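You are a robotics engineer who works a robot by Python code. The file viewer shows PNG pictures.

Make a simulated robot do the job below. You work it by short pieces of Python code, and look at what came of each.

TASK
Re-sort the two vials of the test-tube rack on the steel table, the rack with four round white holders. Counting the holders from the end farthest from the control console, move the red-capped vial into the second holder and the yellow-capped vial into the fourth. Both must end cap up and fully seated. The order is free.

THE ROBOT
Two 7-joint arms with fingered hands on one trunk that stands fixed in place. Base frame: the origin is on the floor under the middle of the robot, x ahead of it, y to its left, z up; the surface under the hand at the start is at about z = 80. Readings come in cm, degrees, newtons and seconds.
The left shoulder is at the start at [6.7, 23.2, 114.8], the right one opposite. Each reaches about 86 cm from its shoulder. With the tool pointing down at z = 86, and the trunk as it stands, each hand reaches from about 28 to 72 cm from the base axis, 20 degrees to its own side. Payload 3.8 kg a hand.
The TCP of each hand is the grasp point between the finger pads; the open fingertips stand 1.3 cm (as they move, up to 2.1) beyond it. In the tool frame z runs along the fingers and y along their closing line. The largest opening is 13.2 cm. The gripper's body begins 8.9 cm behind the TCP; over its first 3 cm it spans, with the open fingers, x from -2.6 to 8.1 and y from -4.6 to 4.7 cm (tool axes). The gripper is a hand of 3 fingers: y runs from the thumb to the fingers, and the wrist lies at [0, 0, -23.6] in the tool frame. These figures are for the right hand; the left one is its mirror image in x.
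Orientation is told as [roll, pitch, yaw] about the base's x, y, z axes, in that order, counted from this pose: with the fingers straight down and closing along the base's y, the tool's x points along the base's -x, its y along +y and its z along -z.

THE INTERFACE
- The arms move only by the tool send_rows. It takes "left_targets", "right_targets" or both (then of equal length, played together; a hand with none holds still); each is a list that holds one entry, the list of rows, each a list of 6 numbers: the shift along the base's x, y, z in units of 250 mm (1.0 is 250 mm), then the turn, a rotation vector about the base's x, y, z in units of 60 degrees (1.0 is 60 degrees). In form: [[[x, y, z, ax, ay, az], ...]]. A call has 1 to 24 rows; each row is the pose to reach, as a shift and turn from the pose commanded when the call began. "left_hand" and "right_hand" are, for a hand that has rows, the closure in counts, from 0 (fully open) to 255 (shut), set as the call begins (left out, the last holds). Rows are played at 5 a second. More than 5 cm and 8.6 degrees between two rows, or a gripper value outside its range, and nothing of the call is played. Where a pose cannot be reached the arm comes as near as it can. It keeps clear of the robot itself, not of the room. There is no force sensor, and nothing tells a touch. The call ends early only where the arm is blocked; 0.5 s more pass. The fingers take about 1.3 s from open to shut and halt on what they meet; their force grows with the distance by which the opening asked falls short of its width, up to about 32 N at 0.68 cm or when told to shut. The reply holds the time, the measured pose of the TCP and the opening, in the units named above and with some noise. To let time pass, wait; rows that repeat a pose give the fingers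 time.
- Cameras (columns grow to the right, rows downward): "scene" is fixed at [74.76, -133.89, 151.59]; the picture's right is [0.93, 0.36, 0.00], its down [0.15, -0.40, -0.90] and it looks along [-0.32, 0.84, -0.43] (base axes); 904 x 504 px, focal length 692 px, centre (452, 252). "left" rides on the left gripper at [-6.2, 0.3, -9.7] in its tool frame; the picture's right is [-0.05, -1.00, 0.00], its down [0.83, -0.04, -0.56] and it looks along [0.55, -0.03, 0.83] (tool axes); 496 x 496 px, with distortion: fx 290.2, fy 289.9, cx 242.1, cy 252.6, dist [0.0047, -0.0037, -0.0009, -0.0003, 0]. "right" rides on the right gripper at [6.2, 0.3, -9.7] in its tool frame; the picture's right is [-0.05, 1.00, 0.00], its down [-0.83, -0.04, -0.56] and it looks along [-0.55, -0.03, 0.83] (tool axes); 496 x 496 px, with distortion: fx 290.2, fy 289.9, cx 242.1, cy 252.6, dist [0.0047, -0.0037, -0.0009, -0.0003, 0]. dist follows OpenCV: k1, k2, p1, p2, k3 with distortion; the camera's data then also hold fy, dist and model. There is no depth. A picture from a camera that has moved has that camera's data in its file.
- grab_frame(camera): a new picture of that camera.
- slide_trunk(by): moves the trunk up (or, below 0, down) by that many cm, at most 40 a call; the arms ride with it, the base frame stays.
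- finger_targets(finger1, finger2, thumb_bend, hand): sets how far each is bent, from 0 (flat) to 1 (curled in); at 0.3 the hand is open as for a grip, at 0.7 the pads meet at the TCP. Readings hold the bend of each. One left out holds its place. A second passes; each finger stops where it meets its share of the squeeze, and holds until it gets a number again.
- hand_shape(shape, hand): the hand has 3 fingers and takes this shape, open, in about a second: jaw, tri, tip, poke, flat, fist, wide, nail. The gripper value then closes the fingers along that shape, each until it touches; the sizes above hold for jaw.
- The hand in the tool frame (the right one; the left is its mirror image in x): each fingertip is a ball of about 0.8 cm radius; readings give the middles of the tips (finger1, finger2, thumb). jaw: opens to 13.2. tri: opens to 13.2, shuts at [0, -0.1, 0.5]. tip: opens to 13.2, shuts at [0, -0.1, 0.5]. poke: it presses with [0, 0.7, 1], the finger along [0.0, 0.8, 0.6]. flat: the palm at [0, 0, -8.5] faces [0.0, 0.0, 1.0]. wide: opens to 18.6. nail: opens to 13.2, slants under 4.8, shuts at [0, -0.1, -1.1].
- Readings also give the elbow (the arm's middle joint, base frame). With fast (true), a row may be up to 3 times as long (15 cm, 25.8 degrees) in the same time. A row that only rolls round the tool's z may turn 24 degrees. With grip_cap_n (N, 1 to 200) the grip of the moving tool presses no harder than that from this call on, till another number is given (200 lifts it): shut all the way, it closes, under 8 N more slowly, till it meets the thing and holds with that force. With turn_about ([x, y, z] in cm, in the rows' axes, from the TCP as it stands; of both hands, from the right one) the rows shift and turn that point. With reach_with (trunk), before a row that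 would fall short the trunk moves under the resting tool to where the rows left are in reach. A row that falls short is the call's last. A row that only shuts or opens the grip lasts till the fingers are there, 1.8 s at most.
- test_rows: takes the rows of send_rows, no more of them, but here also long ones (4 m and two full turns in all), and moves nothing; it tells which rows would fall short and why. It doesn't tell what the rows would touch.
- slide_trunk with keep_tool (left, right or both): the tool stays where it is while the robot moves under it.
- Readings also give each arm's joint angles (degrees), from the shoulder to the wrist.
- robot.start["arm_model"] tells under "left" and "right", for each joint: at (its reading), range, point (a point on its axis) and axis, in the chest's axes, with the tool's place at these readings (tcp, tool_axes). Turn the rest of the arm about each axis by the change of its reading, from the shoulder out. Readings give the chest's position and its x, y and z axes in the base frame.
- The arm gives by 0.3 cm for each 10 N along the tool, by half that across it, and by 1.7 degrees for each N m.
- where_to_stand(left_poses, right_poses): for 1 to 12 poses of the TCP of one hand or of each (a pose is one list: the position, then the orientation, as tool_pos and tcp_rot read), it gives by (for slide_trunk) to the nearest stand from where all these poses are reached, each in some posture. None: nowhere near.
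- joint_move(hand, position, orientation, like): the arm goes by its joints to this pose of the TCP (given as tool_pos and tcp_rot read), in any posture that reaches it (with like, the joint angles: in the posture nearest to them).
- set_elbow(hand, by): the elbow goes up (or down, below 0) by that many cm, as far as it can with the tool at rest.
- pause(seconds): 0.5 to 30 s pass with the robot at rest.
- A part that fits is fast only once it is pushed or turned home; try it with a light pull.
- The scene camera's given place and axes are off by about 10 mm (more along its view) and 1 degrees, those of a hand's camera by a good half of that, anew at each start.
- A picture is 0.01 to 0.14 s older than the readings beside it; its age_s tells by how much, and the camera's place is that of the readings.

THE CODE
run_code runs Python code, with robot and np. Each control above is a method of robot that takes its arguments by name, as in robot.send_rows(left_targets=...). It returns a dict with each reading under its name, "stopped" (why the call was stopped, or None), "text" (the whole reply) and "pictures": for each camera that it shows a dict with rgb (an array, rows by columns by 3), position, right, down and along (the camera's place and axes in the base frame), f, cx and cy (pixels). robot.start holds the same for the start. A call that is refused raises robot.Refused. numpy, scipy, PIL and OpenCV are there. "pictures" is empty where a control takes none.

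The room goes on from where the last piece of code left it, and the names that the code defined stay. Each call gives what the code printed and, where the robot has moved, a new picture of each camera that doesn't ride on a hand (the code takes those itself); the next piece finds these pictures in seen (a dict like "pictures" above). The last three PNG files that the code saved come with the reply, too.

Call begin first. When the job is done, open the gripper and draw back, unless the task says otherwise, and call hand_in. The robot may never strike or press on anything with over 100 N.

Request:
begin()

```text
The code runs in /workdir/runs/start0.
time: 0.0
left_tool_pos: [43.87, -0.3, 119.89]
left_tcp_rot: [0.0, 0.0, 0.1]
left_finger_gap: 13.18
left_shape: jaw
left_bend: [0.3, 0.3, 0.3]
left_fingertips: [[-1.21, 7.37, 0.45], [1.14, 7.36, 0.51], [0.04, -7.57, 0.39]]
left_joint angles: [137.0, 38.9, -66.7, 75.6, -63.3, 111.3, -15.0]
left_elbow: [34.13, 25.11, 131.23]
right_tool_pos: [29.06, -38.09, 122.15]
right_tcp_rot: [0.0, 0.0, 0.0]
right_finger_gap: 13.19
right_shape: jaw
right_bend: [0.3, 0.3, 0.3]
right_fingertips: [[1.24, 7.38, 0.49], [-1.24, 7.53, 0.42], [-0.05, -7.44, 0.38]]
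right_joint angles: [51.5, 136.2, -1.6, 103.6, -39.2, 107.9, 113.7]
right_elbow: [2.96, -47.46, 134.31]
trunk travel left (down, up): [-42.5, 5.7]
chest position: [2.35, 0.05, 112.79]
chest axes: [[0.9395, 0.0002, -0.3425], [-0.0002, 1.0, 0.0], [0.3425, 0.0001, 0.9395]]
at 0 s; pictures: scene
```

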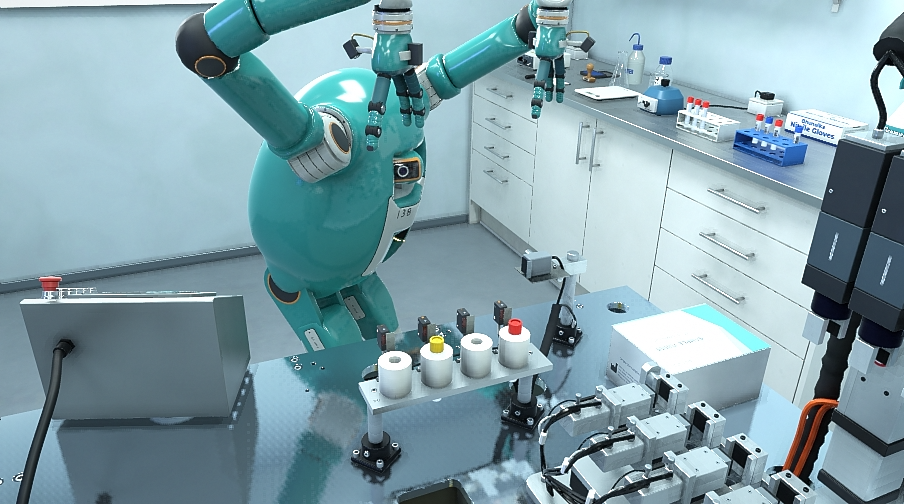

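```python
from PIL import Image
import cv2, json
print(robot.start.keys())
print(robot.start['arm_model'])
def save(p,name,scale=1,crop=None):
    im=p['rgb'] if isinstance(p,dict) else p
    im=Image.fromarray(np.asarray(im).astype(np.uint8))
    if crop: im=im.crop(crop)
    if scale!=1: im=im.resize((int(im.width*scale),int(im.height*scale)),Image.LANCZOS)
    im.save(name)
def grab(c):
    r=robot.grab_frame(camera=c)
    return r['pictures'][c]
S=grab('scene');L=grab('left');R=grab('right')
for p in (S,L,R): print({k:v for k,v in p.items() if k!='rgb'})
save(S,'s.png',4,(330,230,630,504));save(L,'l.png',2);save(R,'r.png',2)
```

```text
dict_keys(['stopped', 'text', 'time', 'left_tool_pos', 'left_tcp_rot', 'left_finger_gap', 'left_shape', 'left_bend', 'left_fingertips', 'left_joint angles', 'left_elbow', 'right_tool_pos', 'right_tcp_rot', 'right_finger_gap', 'right_shape', 'right_bend', 'right_fingertips', 'right_joint angles', 'right_elbow', 'trunk travel left (down, up)', 'chest position', 'chest axes', 'pictures', 'arm_model'])
{'left': {'at': [136.98, 38.93, -66.73, 75.55, -63.32, 111.29, -15.01], 'range': [[-66.0, 170.0], [-23.0, 147.0], [-147.0, 147.0], [2.0, 144.0], [-164.0, 164.0], [-115.0, 115.0], [-172.0, 172.0]], 'point': [[2.0, 17.39, 0.0], [3.39, 23.25, 3.37], [9.52, 24.73, 10.71], [23.66, 25.32, 28.54], [26.5, 17.91, 34.57], [28.58, -0.29, 43.16], [30.47, -0.3, 38.0]], 'axis': [[0.0, -0.9553, -0.2955], [-0.7311, -0.2016, 0.6518], [-0.6337, -0.1532, -0.7582], [0.7715, -0.197, -0.605], [-0.1032, 0.8995, -0.4245], [0.9074, 0.26, 0.3303], [-0.3422, 0.0006, 0.9396]], 'slides': [False, False, False, False, False, False, False], 'tcp': [36.67, -0.31, 20.96], 'tool_axes': [[-0.9396, -0.001, -0.3422], [-0.0007, 1.0, -0.0009], [0.3422, -0.0006, -0.9396]]}, 'right':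 {'at': [51.52, 136.24, -1.59, 103.57, -39.21, 107.95, 113.72], 'range': [[-66.0, 170.0], [-23.0, 147.0], [-147.0, 147.0], [2.0, 144.0], [-164.0, 164.0], [-115.0, 115.0], [-172.0, 172.0]], 'point': [[2.0, -17.39, 0.0], [3.6, -24.06, 0.74], [-0.08, -31.28, 6.03], [-6.76, -47.48, 20.55], [-0.63, -45.83, 28.24], [13.79, -38.08, 40.14], [15.68, -38.08, 34.98]], 'axis': [[0.0, -0.9553, 0.2955], [-0.6223, -0.2313, -0.7478], [-0.3801, -0.7459, 0.547], [-0.6668, 0.6308, 0.3968], [0.7123, 0.3829, 0.5882], [-0.3781, 0.9154, -0.138], [0.3431, 0.0, -0.9393]], 'slides': [False, False, False, False, False, False, False], 'tcp': [21.9, -38.08, 17.94], 'tool_axes': [[-0.9393, -0.0003, -0.3431], [-0.0003, 1.0, 0.0], [0.3431, 0.0, -0.9393]]}}
{'position': array([  74.76, -133.89,  151.59]), 'right': array([0.9338, 0.3577, 0.    ]), 'down': array([ 0.1548, -0.4041, -0.9015]), 'along': array([-0.3225,  0.8419, -0.4327]), 'f': 692.4, 'cx': 452.0, 'cy': 252.0, 'age_s': 0.129}
{'position': array([ 50.1 ,   0.15, 129.6 ]), 'right': array([ 0.0537, -0.9986, -0.    ]), 'down': array([-0.8308, -0.0447,  0.5549]), 'along': array([-0.5541, -0.0298, -0.8319]), 'f': 290.2, 'cx': 242.1, 'cy': 252.6, 'fy': 289.9, 'dist': array([ 0.0047, -0.0037, -0.0009, -0.0003,  0.    ]), 'model': 'radial', 'age_s': 0.111}
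{'position': array([ 22.8 , -37.82, 131.85]), 'right': array([5.080e-02, 9.987e-01, 5.000e-04]), 'down': array([ 0.83  , -0.0425,  0.5561]), 'along': array([ 0.5553, -0.0279, -0.8311]), 'f': 290.2, 'cx': 242.1, 'cy': 252.6, 'fy': 289.9, 'dist': array([ 0.0047, -0.0037, -0.0009, -0.0003,  0.    ]), 'model': 'radial', 'age_s': 0.113}
at 0 s; pictures: s.png, l.png, r.png
```

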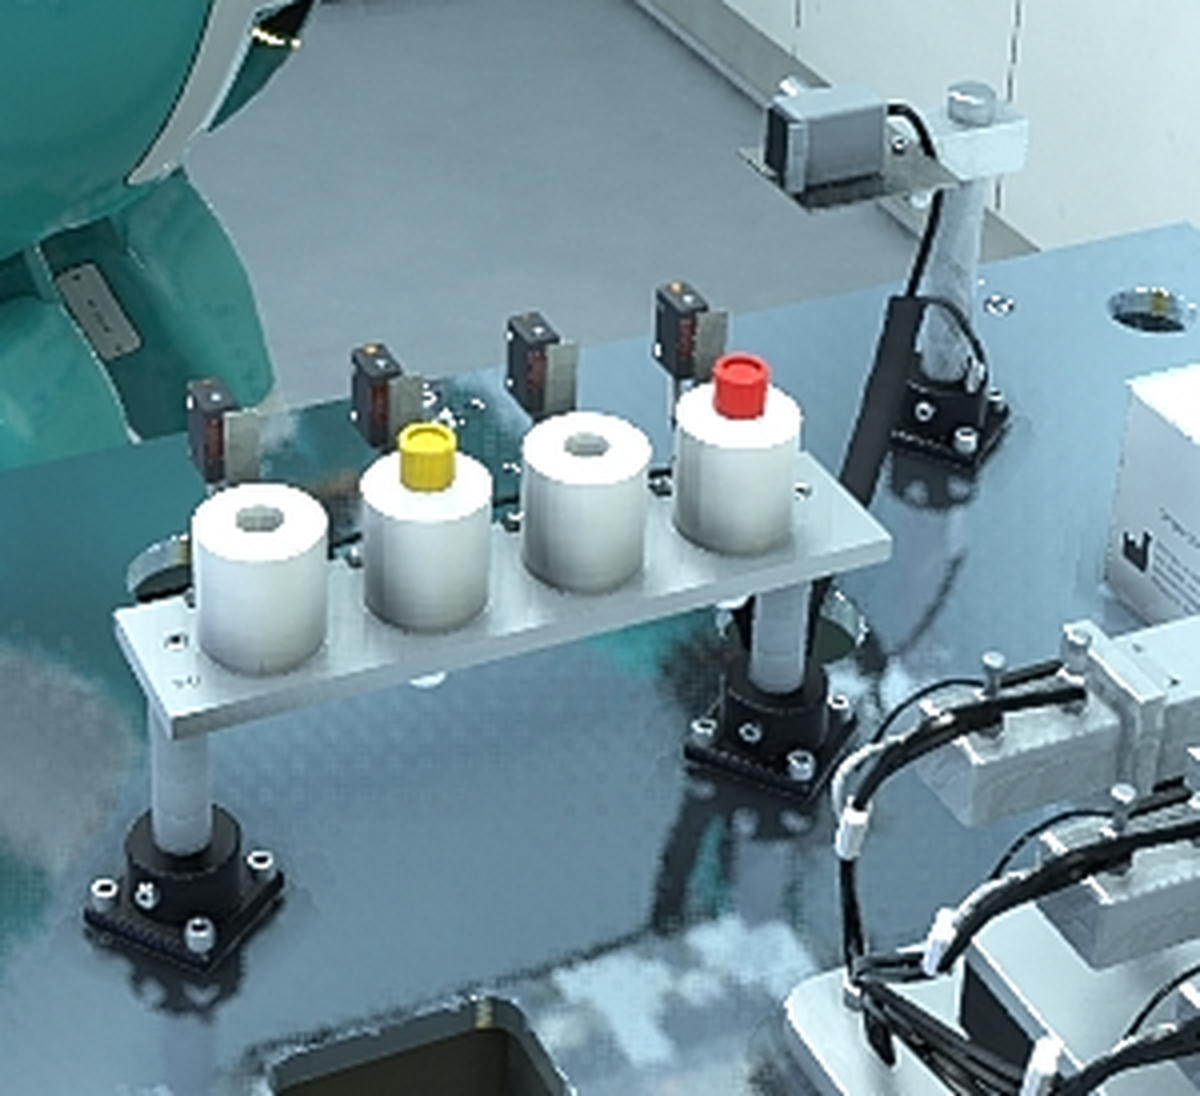

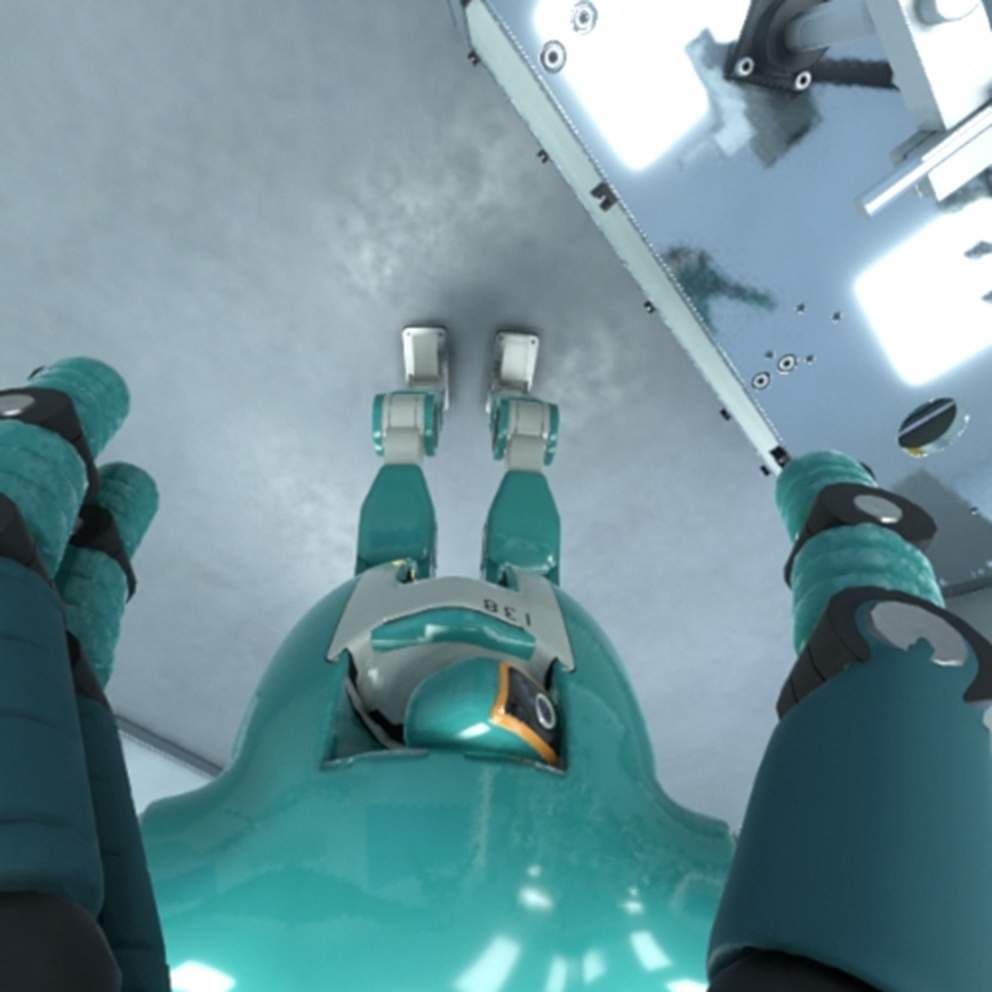

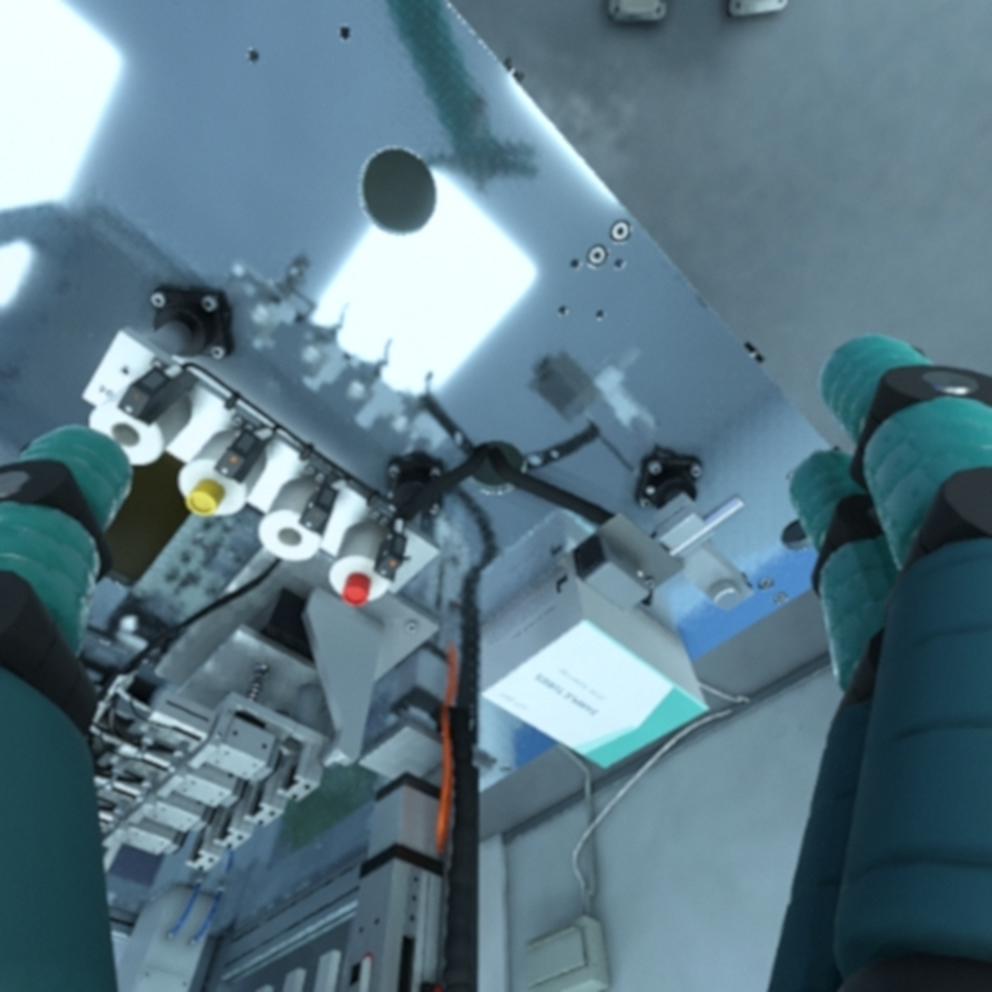

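```python
def ray(p,u,v):
    if 'dist' in p:
        K=np.array([[p['f'],0,p['cx']],[0,p['fy'],p['cy']],[0,0,1]])
        x,y=cv2.undistortPoints(np.array([[[u,v]]],float),K,np.array(p['dist'],float))[0,0]
    else: x,y=(u-p['cx'])/p['f'],(v-p['cy'])/p['f']
    d=np.array(p['along'])+x*np.array(p['right'])+y*np.array(p['down'])
    return np.array(p['position'],float),d/np.linalg.norm(d)
def proj(p,X):
    X=np.atleast_2d(np.array(X,float))-p['position']
    c=np.stack([X@p['right'],X@p['down'],X@p['along']],1)
    if 'dist' in p:
        K=np.array([[p['f'],0,p['cx']],[0,p['fy'],p['cy']],[0,0,1]])
        return cv2.projectPoints(c,np.zeros(3),np.zeros(3),K,np.array(p['dist'],float))[0][:,0]
    return c[:,:2]/c[:,2:]*p['f']+[p['cx'],p['cy']]
def tri(obs):
    A=np.zeros((3,3));b=np.zeros(3);rs=[]
    for p,u,v in obs:
        o,d=ray(p,u,v);M=np.eye(3)-np.outer(d,d);A+=M;b+=M@o;rs.append((o,M))
    X=np.linalg.solve(A,b)
    return X,[round(float(np.linalg.norm(M@(X-o))),2) for o,M in rs]
def onz(p,u,v,z):
    o,d=ray(p,u,v);return o+d*(z-o[2])/d[2]
np.set_printoptions(precision=2,suppress=True)
s=lambda x,y:(330+x/4-.5,230+y/4-.5)
for n,a,b in [('red',s(741,366),(355,595)),('h2',s(586,444),(288,537)),('yel',s(428,438),(203,501)),('h4',s(259,518),(125,434)),('sensor1',s(678,290),(391,563)),('sensor3',s(372,350),(234,458)),('bigsens',s(820,100),(620,560))]:
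    print(n,tri([(S,*a),(R,b[0]/2-.5,b[1]/2-.5)]))
save(R,'r.png',5,(20,140,260,330))
```

```text
red (array([ 52.36, -49.34,  98.76]), [0.18, 0.18])
h2 (array([ 47.93, -53.89,  97.06]), [0.13, 0.13])
yel (array([ 43.46, -58.1 ,  98.78]), [0.04, 0.04])
h4 (array([ 38.98, -62.54,  97.16]), [0.04, 0.04])
sensor1 (array([ 48.86, -45.98,  99.43]), [0.16, 0.16])
sensor3 (array([ 39.84, -54.6 ,  99.6 ]), [0.04, 0.04])
bigsens (array([ 49.63, -29.41,  99.77]), [0.28, 0.28])
at 0 s; pictures: r.png
```

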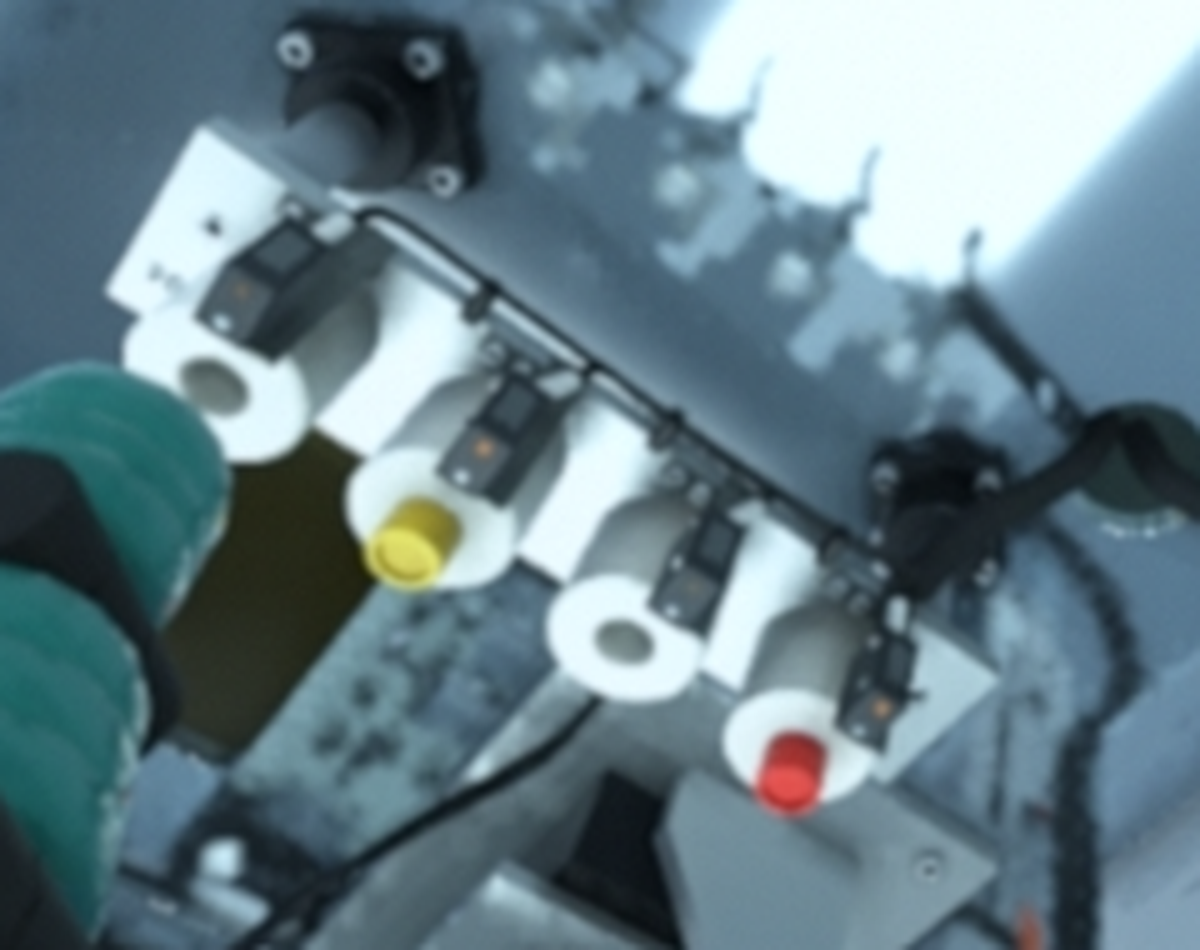

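```python
from scipy.spatial.transform import Rotation as Rot
R0=np.diag([-1.,1,-1])
def Rm(rpy): return Rot.from_euler('xyz',rpy,degrees=True).as_matrix()@R0
cmd={'p':np.array([29.06,-38.09,122.15]),'R':Rm([0,0,0])}
last=robot.start
def rows_to(p,rpy=None,step=2.5,astep=6,n=None):
    p=np.array(p,float);Rt=cmd['R'] if rpy is None else Rm(rpy)
    d=p-cmd['p'];rv=Rot.from_matrix(Rt@cmd['R'].T).as_rotvec(degrees=True)
    if n is None: n=int(max(1,np.ceil(np.linalg.norm(d)/step),np.ceil(np.linalg.norm(rv)/astep)))
    return [list(map(float,np.r_[d/25,rv/60]*(i+1)/n)) for i in range(n)],p,Rt
def show(r):
    print('t',r['time'],'stop',r['stopped'],'pos',r['right_tool_pos'],'rot',r['right_tcp_rot'],'gap',r['right_finger_gap'],'tips',r['right_fingertips'],'cmd',cmd['p'])
def move(p,rpy=None,step=2.5,astep=6,n=None,hold=0,quiet=False,**kw):
    global last
    rows,p,Rt=rows_to(p,rpy,step,astep,n)
    rows+= [rows[-1]]*hold
    r=robot.send_rows(right_targets=[rows],**kw)
    last=r
    cmd['p']=p;cmd['R']=Rt
    if not quiet: show(r)
    if r['stopped']:
        print(r['text']); raise RuntimeError('stopped')
    return r
for P in ([43.5,-58.1,112],[43.5,-58.1,98.5],[39,-62.5,98.5],[52.4,-49.3,98.5]):
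    rows,_,_=rows_to(P,[0,0,-45])
    print(robot.test_rows(right_targets=[rows])['text'])
```

```text
every row is in reach
right fingertips at the last pose, as now bent (base frame): [[47.9, -52.0, 111.5], [49.6, -53.7, 111.5], [38.2, -63.4, 111.6]]
every row is in reach
right fingertips at the last pose, as now bent (base frame): [[47.9, -52.0, 98.0], [49.6, -53.7, 98.0], [38.2, -63.4, 98.1]]
every row is in reach
right fingertips at the last pose, as now bent (base frame): [[43.4, -56.4, 98.0], [45.1, -58.1, 98.0], [33.7, -67.8, 98.1]]
every row is in reach
right fingertips at the last pose, as now bent (base frame): [[56.8, -43.2, 98.0], [58.5, -44.9, 98.0], [47.1, -54.6, 98.1]]
at 0 s; pictures: scene
```

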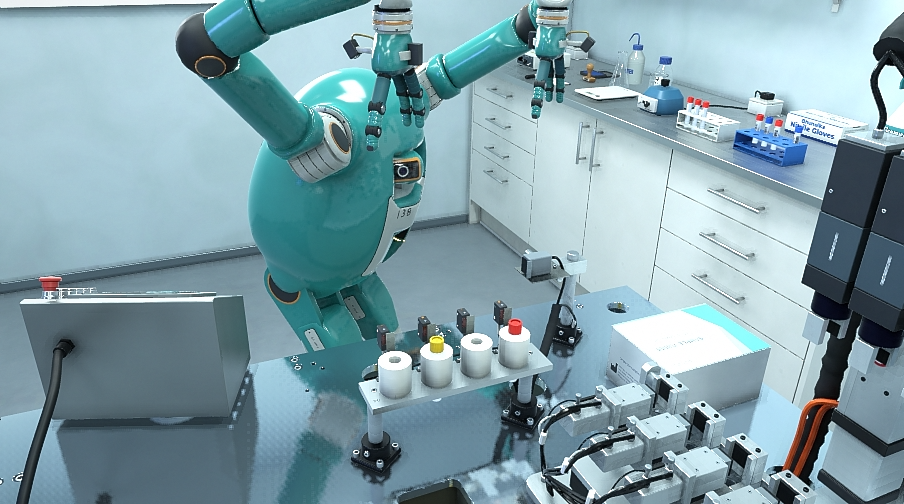

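```python
views=[]
def look(name=None,scale=2):
    r=robot.grab_frame(camera='right');p=r['pictures']['right'];p['cmdp']=cmd['p'].copy();p['cmdR']=cmd['R'].copy()
    for k in r:
        if k.startswith('right_'): p[k]=r[k]
    views.append(p)
    if name: save(p,name,scale)
    return p
r=move([45.7,-56,113],[0,0,-45],hold=1)
print(r['text'])
p=look('r.png');print(p.keys())
```

```text
t 2.9 stop None pos [45.58, -55.9, 112.96] rot [0.1, -0.1, -44.9] gap 13.19 tips [[1.24, 7.38, 0.49], [-1.24, 7.53, 0.42], [-0.05, -7.44, 0.38]] cmd [ 45.7 -56.  113. ]
time: 2.9
left_tool_pos: [43.87, -0.3, 119.91]
left_tcp_rot: [0.0, 0.0, 0.1]
left_finger_gap: 13.18
left_shape: jaw
left_bend: [0.3, 0.3, 0.3]
left_fingertips: [[-1.21, 7.37, 0.45], [1.14, 7.36, 0.51], [0.04, -7.57, 0.39]]
left_joint angles: [137.0, 38.9, -66.7, 75.6, -63.3, 111.3, -15.0]
left_elbow: [34.13, 25.11, 131.23]
right_tool_pos: [45.58, -55.9, 112.96]
right_tcp_rot: [0.1, -0.1, -44.9]
right_finger_gap: 13.19
right_shape: jaw
right_bend: [0.3, 0.3, 0.3]
right_fingertips: [[1.24, 7.38, 0.49], [-1.24, 7.53, 0.42], [-0.05, -7.44, 0.38]]
right_joint angles: [-10.8, 140.0, 9.0, 55.4, -37.5, 92.2, 116.7]
right_elbow: [17.93, -44.98, 132.8]
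right joints allow a turn about the tool's z of: [60.0, -290.0]
trunk travel left (down, up): [-42.5, 5.7]
chest position: [2.35, 0.05, 112.79]
chest axes: [[0.9395, 0.0, -0.3424], [0.0, 1.0, 0.0], [0.3424, 0.0, 0.9395]]
dict_keys(['position', 'right', 'down', 'along', 'f', 'cx', 'cy', 'fy', 'dist', 'model', 'age_s', 'rgb', 'cmdp', 'cmdR'])
at 3 s; pictures: scene, r.png
```

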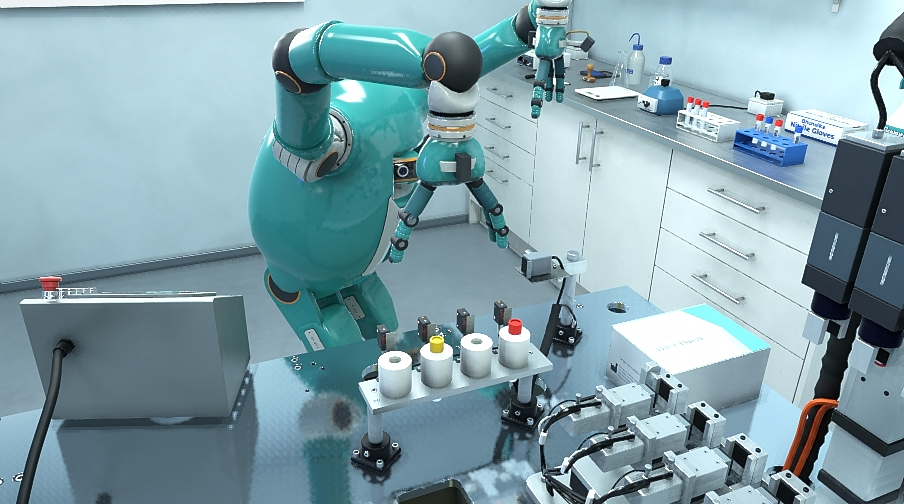

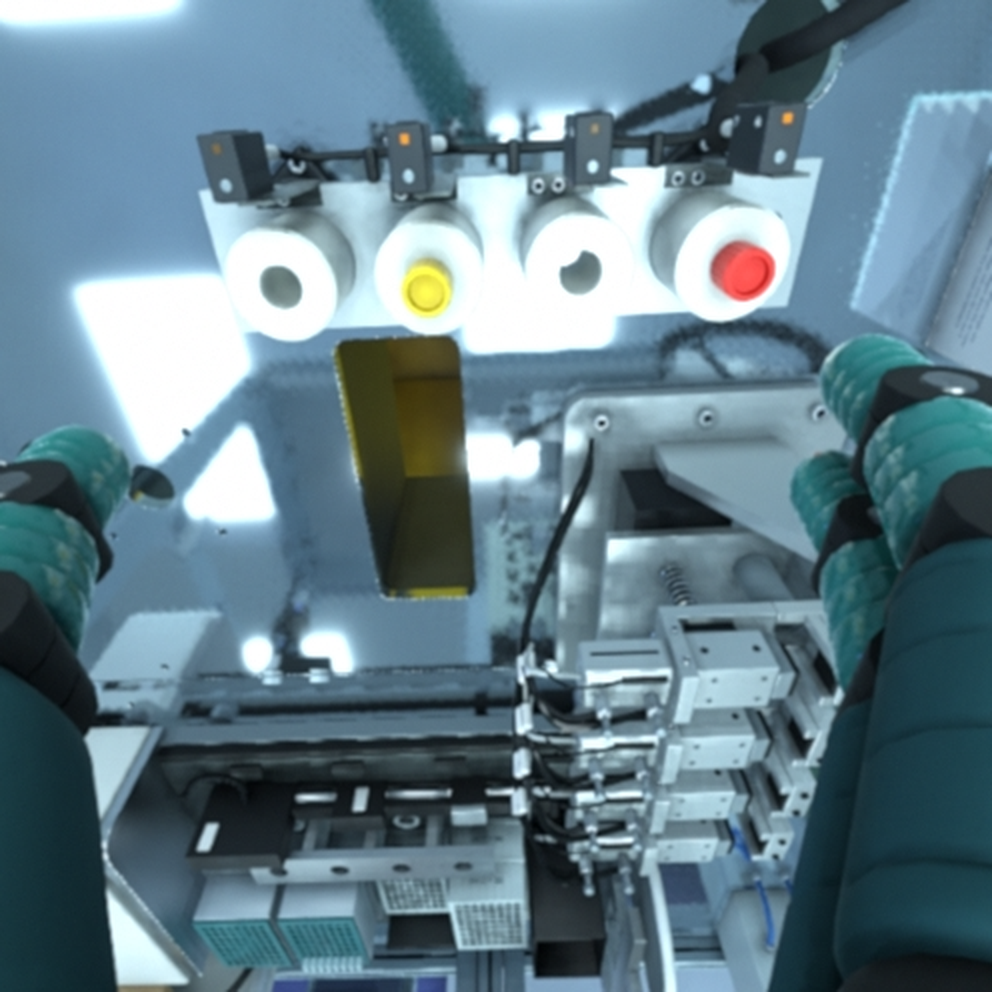

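```python
def look(name=None,scale=2):
    rr=robot.pause(seconds=0.5)
    r=robot.grab_frame(camera='right');p=r['pictures']['right'];p['cmdp']=cmd['p'].copy();p['cmdR']=cmd['R'].copy()
    for k in rr:
        if k.startswith('right_'): p[k]=rr[k]
    views.append(p)
    if name: save(p,name,scale)
    return p
views=[]
look()
for P,rpy in [([45.7,-56,107],[0,0,-45]),([42,-59.7,105],[0,0,-45]),([49.4,-52.3,105],[0,0,-45]),([42.7,-53,108],[0,0,-45]),([45.7,-56,110],[0,0,-80]),([45.7,-56,110],[0,0,0]),([45.7,-56,110],[0,0,45]),([45.7,-56,110],[0,0,90]),([45.7,-56,110],[0,0,135])]:
    rows,_,_=rows_to(P,rpy)
    t=robot.test_rows(right_targets=[rows])['text']
    if 'every row' not in t: print(t);break
    move(P,rpy,hold=1);p=look();print(p['right_tool_pos'],p['right_tcp_rot'],p['right_joint angles'])
def sheet(ims,name,cols=3,scale=1):
    ims=[np.asarray(i['rgb'] if isinstance(i,dict) else i) for i in ims]
    while len(ims)%cols: ims.append(np.zeros_like(ims[0]))
    save(np.vstack([np.hstack(ims[i:i+cols]) for i in range(0,len(ims),cols)]),name,scale)
sheet(views[1:],'v.png')
```

```text
t 4.6 stop None pos [45.75, -55.99, 107.08] rot [0.0, -0.1, -45.0] gap 13.19 tips [[1.24, 7.38, 0.49], [-1.24, 7.53, 0.42], [-0.05, -7.44, 0.38]] cmd [ 45.7 -56.  107. ]
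[45.75, -56.01, 107.09] [0.0, -0.1, -45.0] [-10.9, 135.2, 10.2, 64.5, -42.3, 84.7, 121.0]
t 6.2 stop None pos [42.03, -59.68, 105.05] rot [0.0, -0.1, -45.0] gap 13.19 tips [[1.24, 7.38, 0.49], [-1.24, 7.53, 0.42], [-0.05, -7.44, 0.38]] cmd [ 42.  -59.7 105. ]
[42.03, -59.68, 105.07] [0.0, -0.1, -45.0] [0.8, 126.2, 3.6, 69.8, -51.7, 85.6, 121.0]
t 8.2 stop None pos [49.26, -52.44, 104.95] rot [0.0, -0.1, -45.0] gap 13.19 tips [[1.24, 7.38, 0.49], [-1.24, 7.53, 0.42], [-0.05, -7.44, 0.38]] cmd [ 49.4 -52.3 105. ]
[49.25, -52.44, 104.93] [0.0, -0.1, -45.0] [-23.2, 139.0, 21.1, 62.5, -41.2, 82.1, 125.1]
t 9.9 stop None pos [42.72, -52.99, 107.95] rot [0.0, -0.2, -45.0] gap 13.19 tips [[1.24, 7.38, 0.49], [-1.24, 7.53, 0.42], [-0.05, -7.44, 0.38]] cmd [ 42.7 -53.  108. ]
[42.71, -52.99, 107.98] [0.0, -0.1, -45.0] [5.0, 127.1, 9.7, 78.5, -53.9, 89.2, 133.0]
t 12.3 stop None pos [45.85, -56.13, 109.97] rot [-0.2, -0.1, -79.8] gap 13.19 tips [[1.24, 7.38, 0.49], [-1.24, 7.53, 0.42], [-0.05, -7.44, 0.38]] cmd [ 45.7 -56.  110. ]
[45.86, -56.13, 109.96] [-0.2, -0.2, -79.8] [-11.8, 137.5, 10.9, 59.5, -40.4, 88.9, 153.8]
t 15.9 stop None pos [45.64, -56.04, 110.1] rot [0.0, -0.3, 0.0] gap 13.19 tips [[1.24, 7.38, 0.49], [-1.24, 7.53, 0.42], [-0.05, -7.44, 0.38]] cmd [ 45.7 -56.  110. ]
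[45.64, -56.05, 110.09] [0.0, -0.3, -0.1] [-14.5, 132.4, 22.7, 60.0, -49.4, 92.3, 78.1]
t 18.3 stop None pos [45.61, -56.05, 110.15] rot [0.1, -0.1, 45.0] gap 13.19 tips [[1.24, 7.38, 0.49], [-1.24, 7.53, 0.42], [-0.05, -7.44, 0.38]] cmd [ 45.7 -56.  110. ]
[45.62, -56.05, 110.14] [0.0, -0.1, 44.8] [-16.1, 130.9, 27.9, 59.5, -52.6, 94.5, 34.2]
t 20.6 stop None pos [45.68, -55.91, 110.05] rot [0.0, -0.1, 90.1] gap 13.19 tips [[1.24, 7.38, 0.49], [-1.24, 7.53, 0.42], [-0.05, -7.44, 0.38]] cmd [ 45.7 -56.  110. ]
[45.68, -55.92, 110.04] [0.0, -0.1, 90.0] [-17.7, 130.0, 31.5, 59.4, -54.6, 95.5, -10.1]
t 23.1 stop None pos [45.71, -55.89, 110.01] rot [0.2, -0.1, 135.2] gap 13.19 tips [[1.24, 7.38, 0.49], [-1.24, 7.53, 0.42], [-0.05, -7.44, 0.38]] cmd [ 45.7 -56.  110. ]
[45.71, -55.9, 110.01] [0.2, -0.1, 135.1] [-19.4, 129.3, 34.6, 59.3, -56.2, 96.3, -54.7]
at 24 s; pictures: scene, v.png
```

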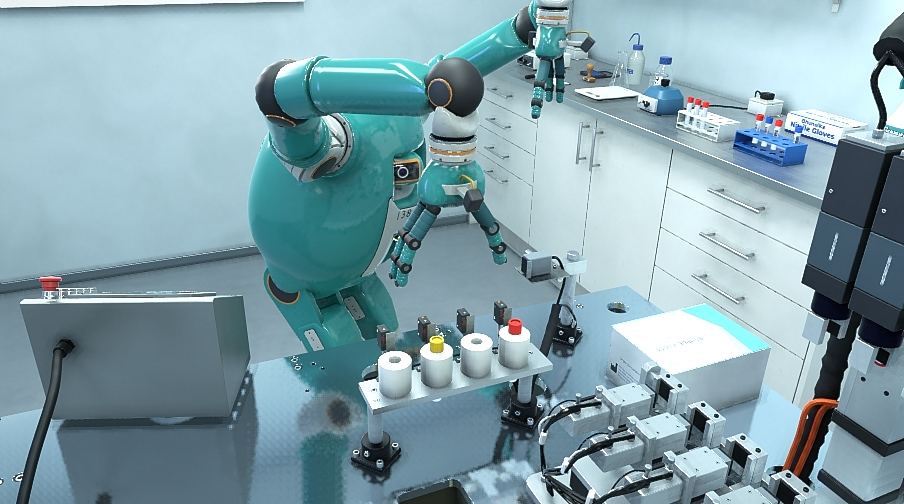

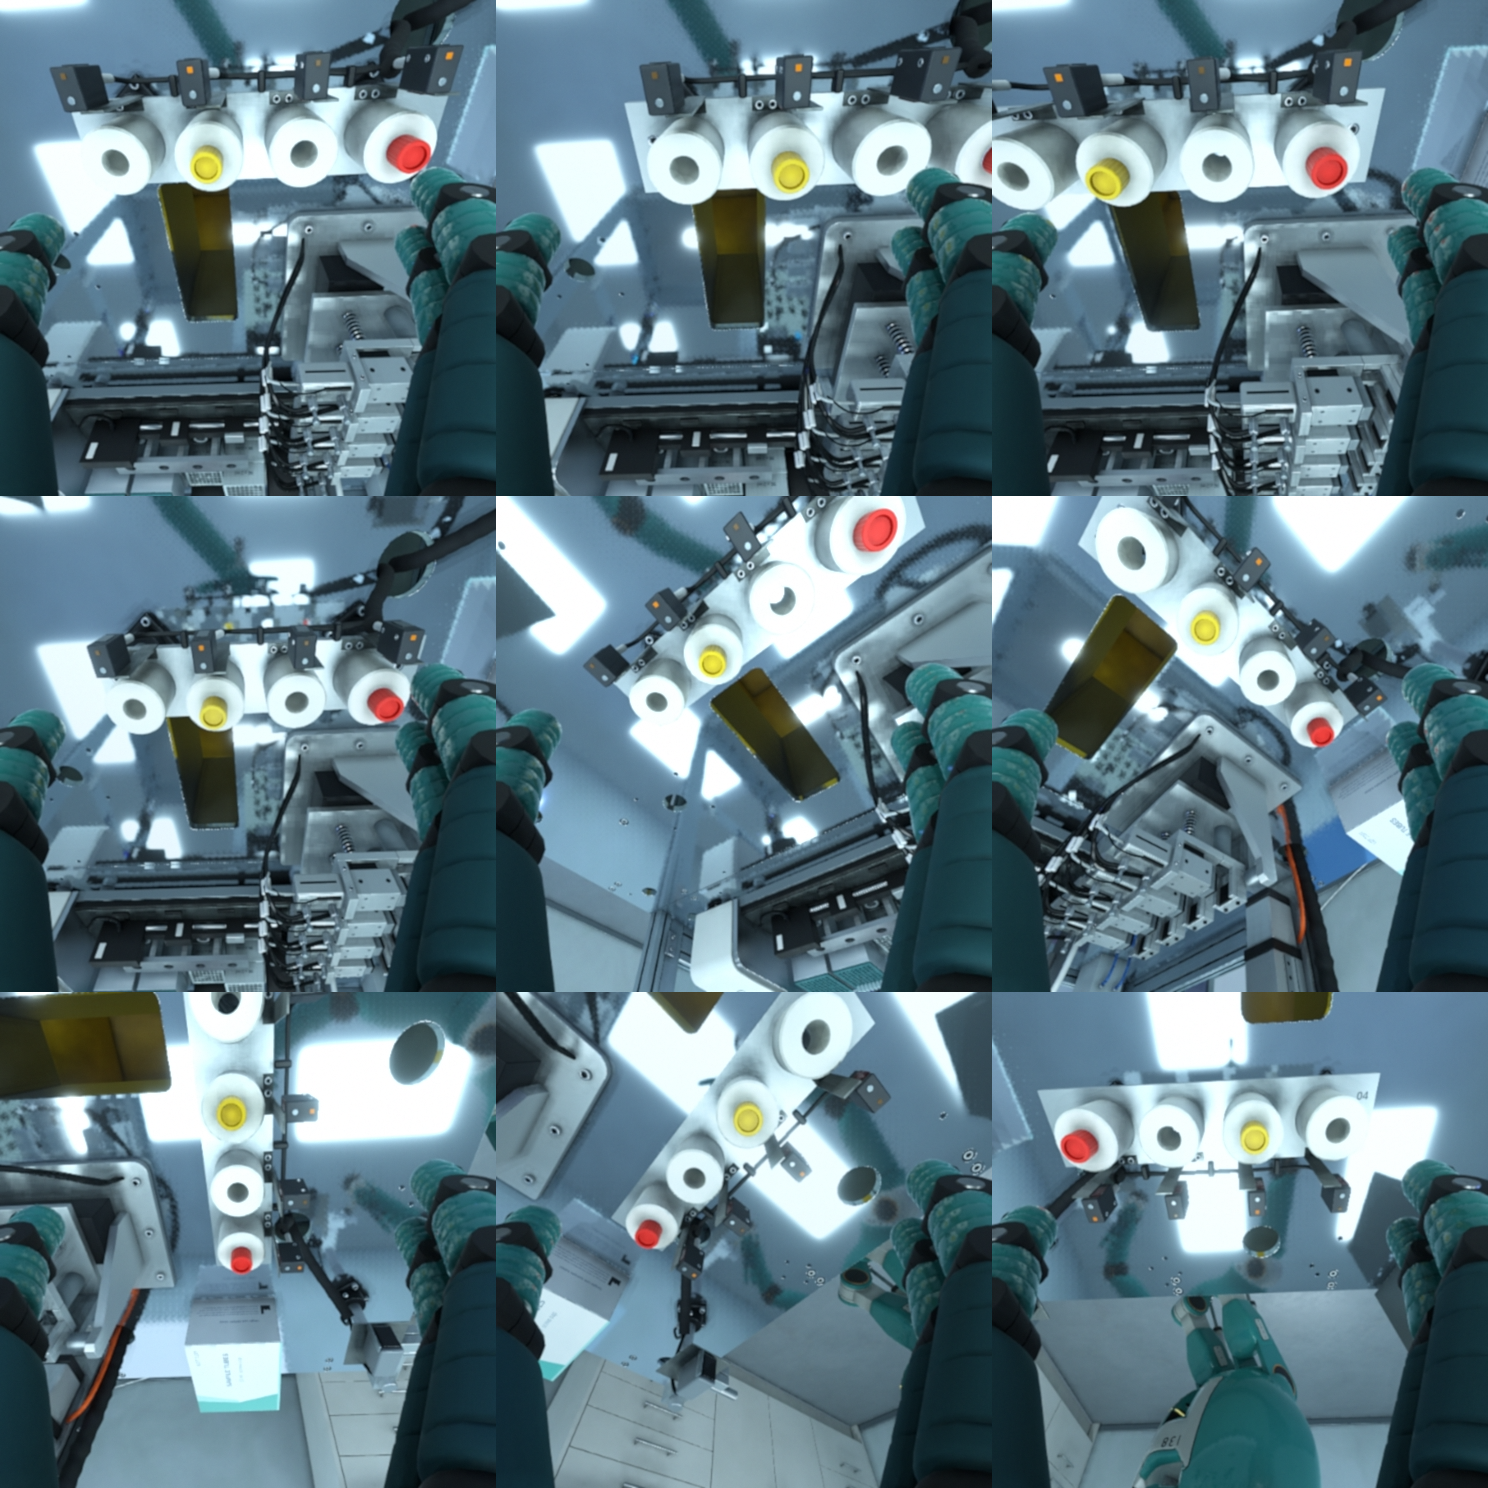

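```python
from scipy import ndimage as ndi
init={'red':[52.36,-49.34,98.76],'h2':[47.93,-53.89,97.06],'yel':[43.46,-58.1,98.78],'h4':[38.98,-62.54,97.16],'l1':[48.86,-45.98,99.43],'l3':[39.84,-54.6,99.6]}
def crop(p,uv,h=30,sc=5):
    u,v=int(round(uv[0])),int(round(uv[1]))
    im=cv2.getRectSubPix(np.ascontiguousarray(p['rgb']),(2*h+1,2*h+1),(u,v))
    return cv2.resize(im,None,fx=sc,fy=sc,interpolation=cv2.INTER_CUBIC)
ims=[]
for i in [1,2,3,4,9]:
    for n in init: ims.append(crop(views[i],proj(views[i],init[n])[0],30,4))
sheet(ims,'c.png',6)
```

```text
at 24 s; pictures: c.png
```

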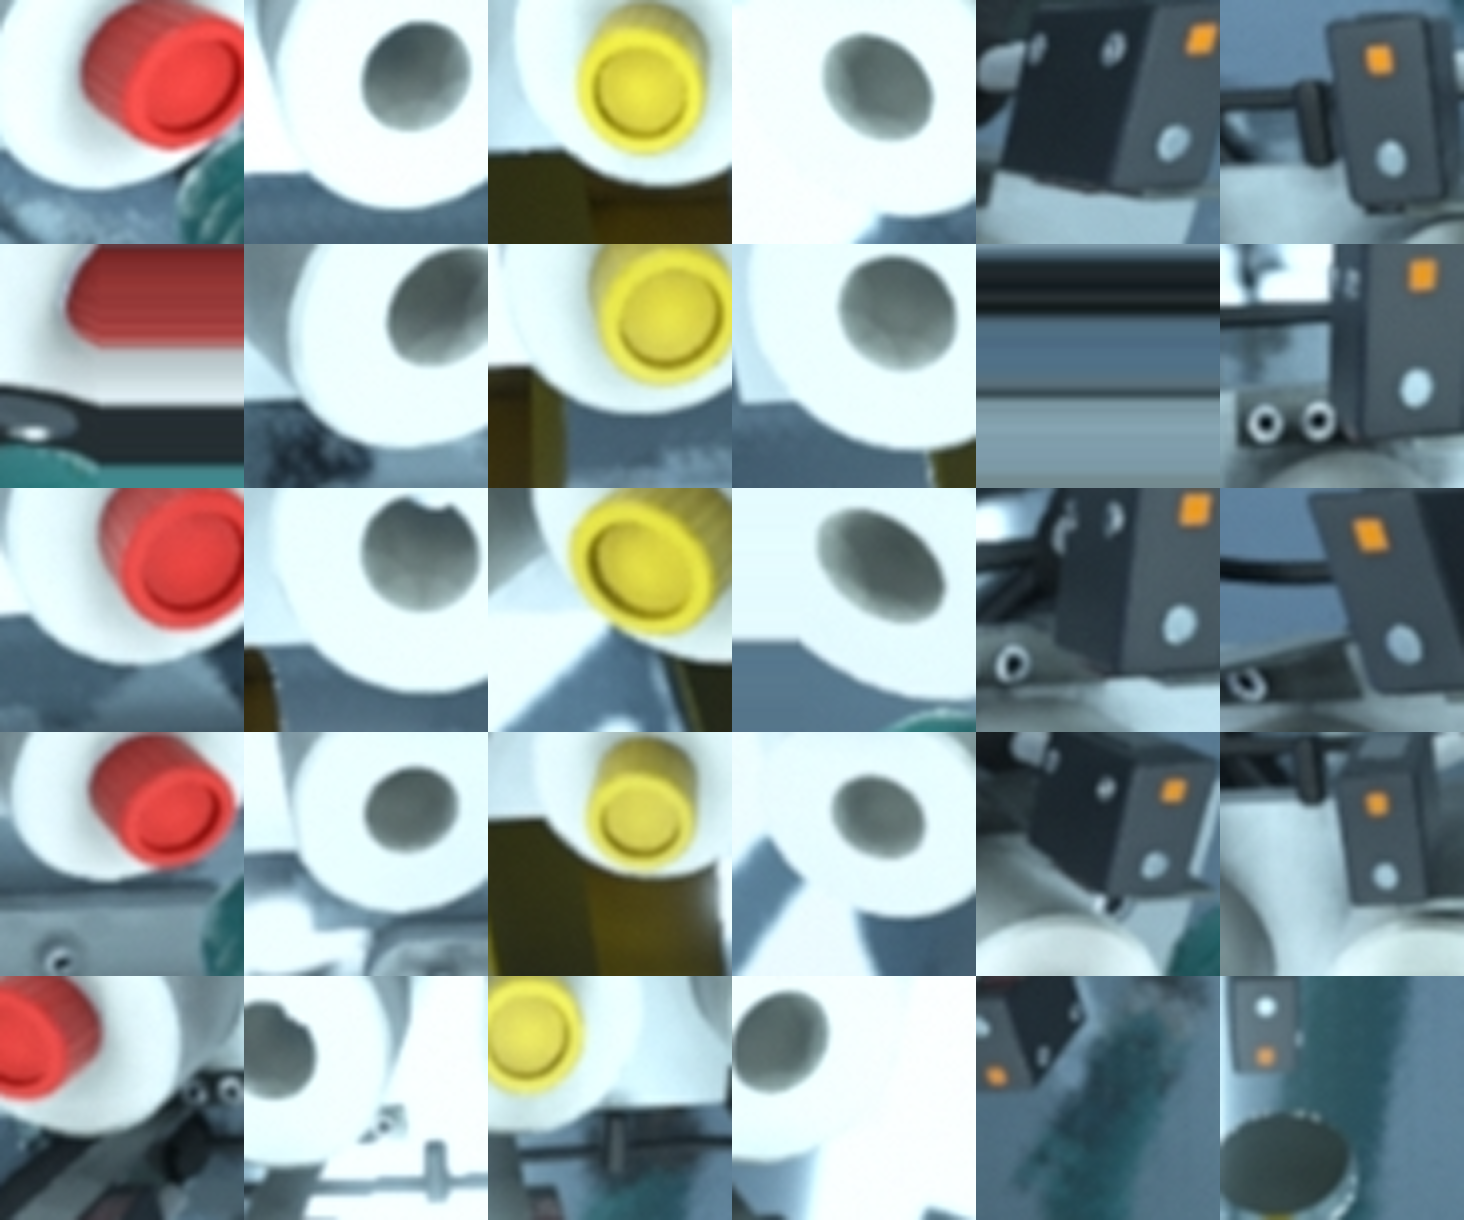

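```python
from scipy.optimize import least_squares
SC=4
def up(p): return cv2.resize(np.ascontiguousarray(p['rgb']),None,fx=SC,fy=SC,interpolation=cv2.INTER_CUBIC).astype(float)
def blob(mask,uv,maxd,amin,amax):
    lab,n=ndi.label(mask)
    if n==0: return None
    ar=ndi.sum(mask,lab,range(1,n+1))/SC**2;cs=np.array(ndi.center_of_mass(mask,lab,range(1,n+1)))[:,::-1]
    cs=(cs+.5)/SC-.5
    d=np.linalg.norm(cs-uv,axis=1);d[(ar<amin)|(ar>amax)]=1e9
    k=d.argmin()
    if d[k]>maxd: return None
    m=ndi.binary_fill_holes(lab==k+1)
    if m[0].any() or m[-1].any() or m[:,0].any() or m[:,-1].any(): return None
    c=max(cv2.findContours(m.astype(np.uint8),cv2.RETR_EXTERNAL,cv2.CHAIN_APPROX_NONE)[0],key=len)[:,0].astype(float)
    c=(c+.5)/SC-.5
    return cs[k],c[np.linspace(0,len(c)-1,48).astype(int)]
def feats(p,est,pp=None):
    im=up(p);r,g,b=im[...,0],im[...,1],im[...,2];out={}
    pp=pp or p
    for n,X in est.items():
        uv=proj(pp,X[:3])[0]
        if n[0]=='l': f=blob((r-b>50)&(r-g>20)&(g-b>25),uv,32,8,120)
        elif n[0]=='h': f=blob(g<200,uv,25,200,1500)
        elif n=='red': f=blob((r-g>45)&(r-b>45),uv,28,300,5000)
        else: f=blob((r-b>50)&(g-b>55),uv,28,300,5000)
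        if f is not None: out[n]=f
    return out
F=[feats(p,init) for p in views]
for f in F: print({k:np.round(v[0],1).tolist() for k,v in f.items()})
def adj(p,c):
    A=np.stack([p['right'],p['down'],p['along']],1)
    U,_,Vt=np.linalg.svd(A);A=U@Vt
    q=dict(p);q['position']=p['position']+A@c[:3];A=A@Rot.from_rotvec(c[3:6],degrees=True).as_matrix()
    q['right'],q['down'],q['along']=A.T
    return q
def rays(p,uv):
    K=np.array([[p['f'],0,p['cx']],[0,p['fy'],p['cy']],[0,0,1]])
    xy=cv2.undistortPoints(np.array(uv,float).reshape(-1,1,2),K,np.array(p['dist'],float))[:,0]
    return p['along']+xy[:,:1]*p['right']+xy[:,1:]*p['down']
def planez(p,uv,z):
    d=rays(p,uv);return p['position']+d*((z-p['position'][2])/d[:,2:3])
def capres(q,c,x,y,zt,zb,rad):
    a=planez(q,c,zt)[:,:2]-[x,y];b=planez(q,c,zb)[:,:2]-[x,y]
    t=np.clip(-(a*(b-a)).sum(1)/((b-a)**2).sum(1),0,1)
    return np.linalg.norm(a+t[:,None]*(b-a),axis=1)-rad
def res(x,per=False):
    c=x[:6];out=[]
    l1,l3,h2,h4=x[6:9],x[9:12],x[12:15],x[15:18];rh=x[18];red=x[19:24];yel=x[24:29]
    for i,(p,f) in enumerate(zip(views,F)):
        q=adj(p,c);o=[]
        for n,X in (('l1',l1),('l3',l3)):
            if n in f: o.append((proj(q,X)[0]-f[n][0])*3)
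        for n,X in (('h2',h2),('h4',h4)):
            if n in f: o.append((np.linalg.norm(planez(q,f[n][1],X[2])[:,:2]-X[:2],axis=1)-rh)*14)
        for n,X in (('red',red),('yel',yel)):
            if n in f: o.append(capres(q,f[n][1],*X)*14)
        out.append(np.concatenate(o))
    if per: return out
    return np.concatenate(out+[c[:3]/0.6,c[3:]/0.6])
x0=np.r_[np.zeros(6),init['l1'],init['l3'],init['h2'],init['h4'],.8,init['red'],97,.95,init['yel'],97,.95]
sol=least_squares(res,x0,loss='soft_l1',f_scale=0.5);x=sol.x
print('cam',x[:6]);print('l',x[6:12]);print('h2',x[12:15],'h4',x[15:18],'r',x[18]);print('red',x[19:24],'yel',x[24:29])
print([round(float(np.median(np.abs(o))),2) for o in res(x,True)])
CAM=x[:6].copy()
```

```text
{'red': [371.3, 134.6], 'h2': [289.9, 135.8], 'yel': [212.3, 143.7], 'h4': [139.4, 142.3], 'l1': [393.2, 57.7], 'l3': [201.2, 68.0]}
{'red': [408.6, 153.8], 'h2': [303.3, 153.2], 'yel': [206.0, 165.3], 'h4': [115.3, 162.1], 'l3': [189.4, 69.5]}
{'yel': [293.7, 172.7], 'h4': [188.1, 169.3], 'l3': [302.2, 67.3]}
{'red': [334.4, 168.2], 'h2': [224.5, 166.8], 'yel': [114.2, 179.1], 'h4': [21.1, 175.8], 'l3': [66.2, 77.2]}
{'red': [385.3, 208.9], 'h2': [296.3, 205.8], 'yel': [212.8, 217.5], 'h4': [134.3, 212.7], 'l1': [413.0, 141.2], 'l3': [200.8, 151.5]}
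{'yel': [215.9, 166.2], 'h4': [160.3, 205.5], 'l3': [159.3, 108.1]}
{'red': [328.2, 236.1], 'h2': [275.6, 183.6], 'yel': [213.0, 132.0], 'h4': [139.7, 56.7], 'l1': [386.8, 201.5], 'l3': [266.4, 65.2]}
{'red': [241.0, 268.6], 'h2': [237.4, 200.0], 'yel': [231.1, 121.4], 'l1': [299.2, 275.4], 'l3': [311.6, 118.8]}
{'red': [151.8, 242.2], 'h2': [197.9, 185.8], 'yel': [251.6, 127.1], 'h4': [319.3, 44.6], 'l1': [197.7, 283.0]}
{'yel': [262.1, 146.0], 'h4': [345.2, 137.9], 'l1': [102.7, 226.6], 'l3': [264.9, 219.6]}
cam [ 0.13  0.75  0.27 -0.24  0.75  0.4 ]
l [ 49.62 -45.07  99.99  40.68 -53.93  99.93]
h2 [ 48.86 -53.03  97.29] h4 [ 39.88 -61.92  97.13] r 0.884397169462049
red [ 53.36 -48.6   99.2   97.66   0.96] yel [ 44.39 -57.51  99.13  97.85   0.96]
[0.44, 1.58, 0.89, 0.22, 0.39, 1.29, 0.58, 2.01, 0.73, 0.36]
at 24 s; pictures: none, as the robot has not moved
```

```python
def res2(x,per=False,sp=0.05,sr=0.15):
    c=x[:6];out=[]
    l1,l3,h2,h4=x[6:9],x[9:12],x[12:15],x[15:18];rh=x[18];red=x[19:24];yel=x[24:29]
    E=x[29:].reshape(-1,6)
    for i,(p,f) in enumerate(zip(views,F)):
        q=pert(adj(p,c),E[i],p['cmdp']);o=[]
        for n,X in (('l1',l1),('l3',l3)):
            if n in f: o.append((proj(q,X)[0]-f[n][0])*3)
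        for n,X in (('h2',h2),('h4',h4)):
            if n in f: o.append((np.linalg.norm(planez(q,f[n][1],X[2])[:,:2]-X[:2],axis=1)-rh)*14)
        for n,X in (('red',red),('yel',yel)):
            if n in f: o.append(capres(q,f[n][1],*X)*14)
        out.append(np.concatenate(o))
    if per: return out
    return np.concatenate(out+[c[:3]/0.6*.5,c[3:]/0.6*.5,(E[:,:3]/sp).ravel()*.5,(E[:,3:]/sr).ravel()*.5])
def pert(q,e,c0):
    q=dict(q);Rr=Rot.from_rotvec(e[3:],degrees=True).as_matrix()
    q['position']=c0+Rr@(q['position']-c0)+e[:3]
    for k in('right','down','along'): q[k]=Rr@q[k]
    return q
sol2=least_squares(res2,np.r_[x,np.zeros(6*len(views))],loss='soft_l1',f_scale=0.7,max_nfev=40);x2=sol2.x
print('cam',x2[:6]);print('l',x2[6:12]);print('h2',x2[12:15],'h4',x2[15:18],'r',x2[18]);print('red',x2[19:24],'yel',x2[24:29])
print([round(float(np.median(np.abs(o))),2) for o in res2(x2,True)])
print(x2[29:].reshape(-1,6))
for p in views:
    Rt=Rm(p['right_tcp_rot']);print(Rt.T@(p['position']-p['right_tool_pos']),np.array(p['right_tool_pos'])-p['cmdp'])
```

```text
cam [ 0.38  0.79  0.57 -0.16  0.04  0.39]
l [ 49.61 -45.41 100.32  40.87 -53.96 100.28]
h2 [ 48.8  -53.13  97.73] h4 [ 40.06 -61.67  97.69] r 0.8538590261595312
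red [ 53.17 -48.86  99.55  98.08   0.94] yel [ 44.44 -57.46  99.51  98.32   0.93]
[0.2, 0.17, 0.14, 0.14, 0.18, 0.14, 0.16, 0.13, 0.27, 0.1]
[[ 0.06  0.04 -0.06 -0.03 -0.06 -0.05]
 [-0.01  0.13 -0.08 -0.05 -0.07 -0.  ]
 [ 0.07 -0.01  0.01 -0.03 -0.2   0.  ]
 [-0.12 -0.14  0.12 -0.01 -0.06 -0.04]
 [ 0.13 -0.05  0.12 -0.01  0.01  0.05]
 [-0.04  0.05 -0.01  0.21  0.07  0.01]
 [ 0.01 -0.02  0.11 -0.08 -0.01 -0.02]
 [-0.07 -0.14 -0.01 -0.16  0.15 -0.  ]
 [-0.03  0.08 -0.15  0.06  0.03  0.  ]
 [ 0.01  0.01 -0.    0.   -0.05  0.03]]
[ 6.19  0.2  -9.63] [-0.11  0.1  -0.04]
[ 6.17  0.08 -9.78] [ 0.05 -0.01  0.09]
[ 6.45  0.3  -9.8 ] [0.03 0.02 0.07]
[ 6.16  0.3  -9.78] [-0.15 -0.14 -0.07]
[ 6.16  0.22 -9.61] [ 0.01  0.01 -0.02]
[ 6.21  0.23 -9.79] [ 0.16 -0.13 -0.04]
[ 6.25  0.36 -9.5 ] [-0.06 -0.05  0.09]
[ 6.12  0.36 -9.61] [-0.08 -0.05  0.14]
[ 6.5   0.38 -9.84] [-0.02  0.08  0.04]
[ 6.31  0.5  -9.7 ] [0.01 0.1  0.01]
at 24 s; pictures: none, as the robot has not moved
```

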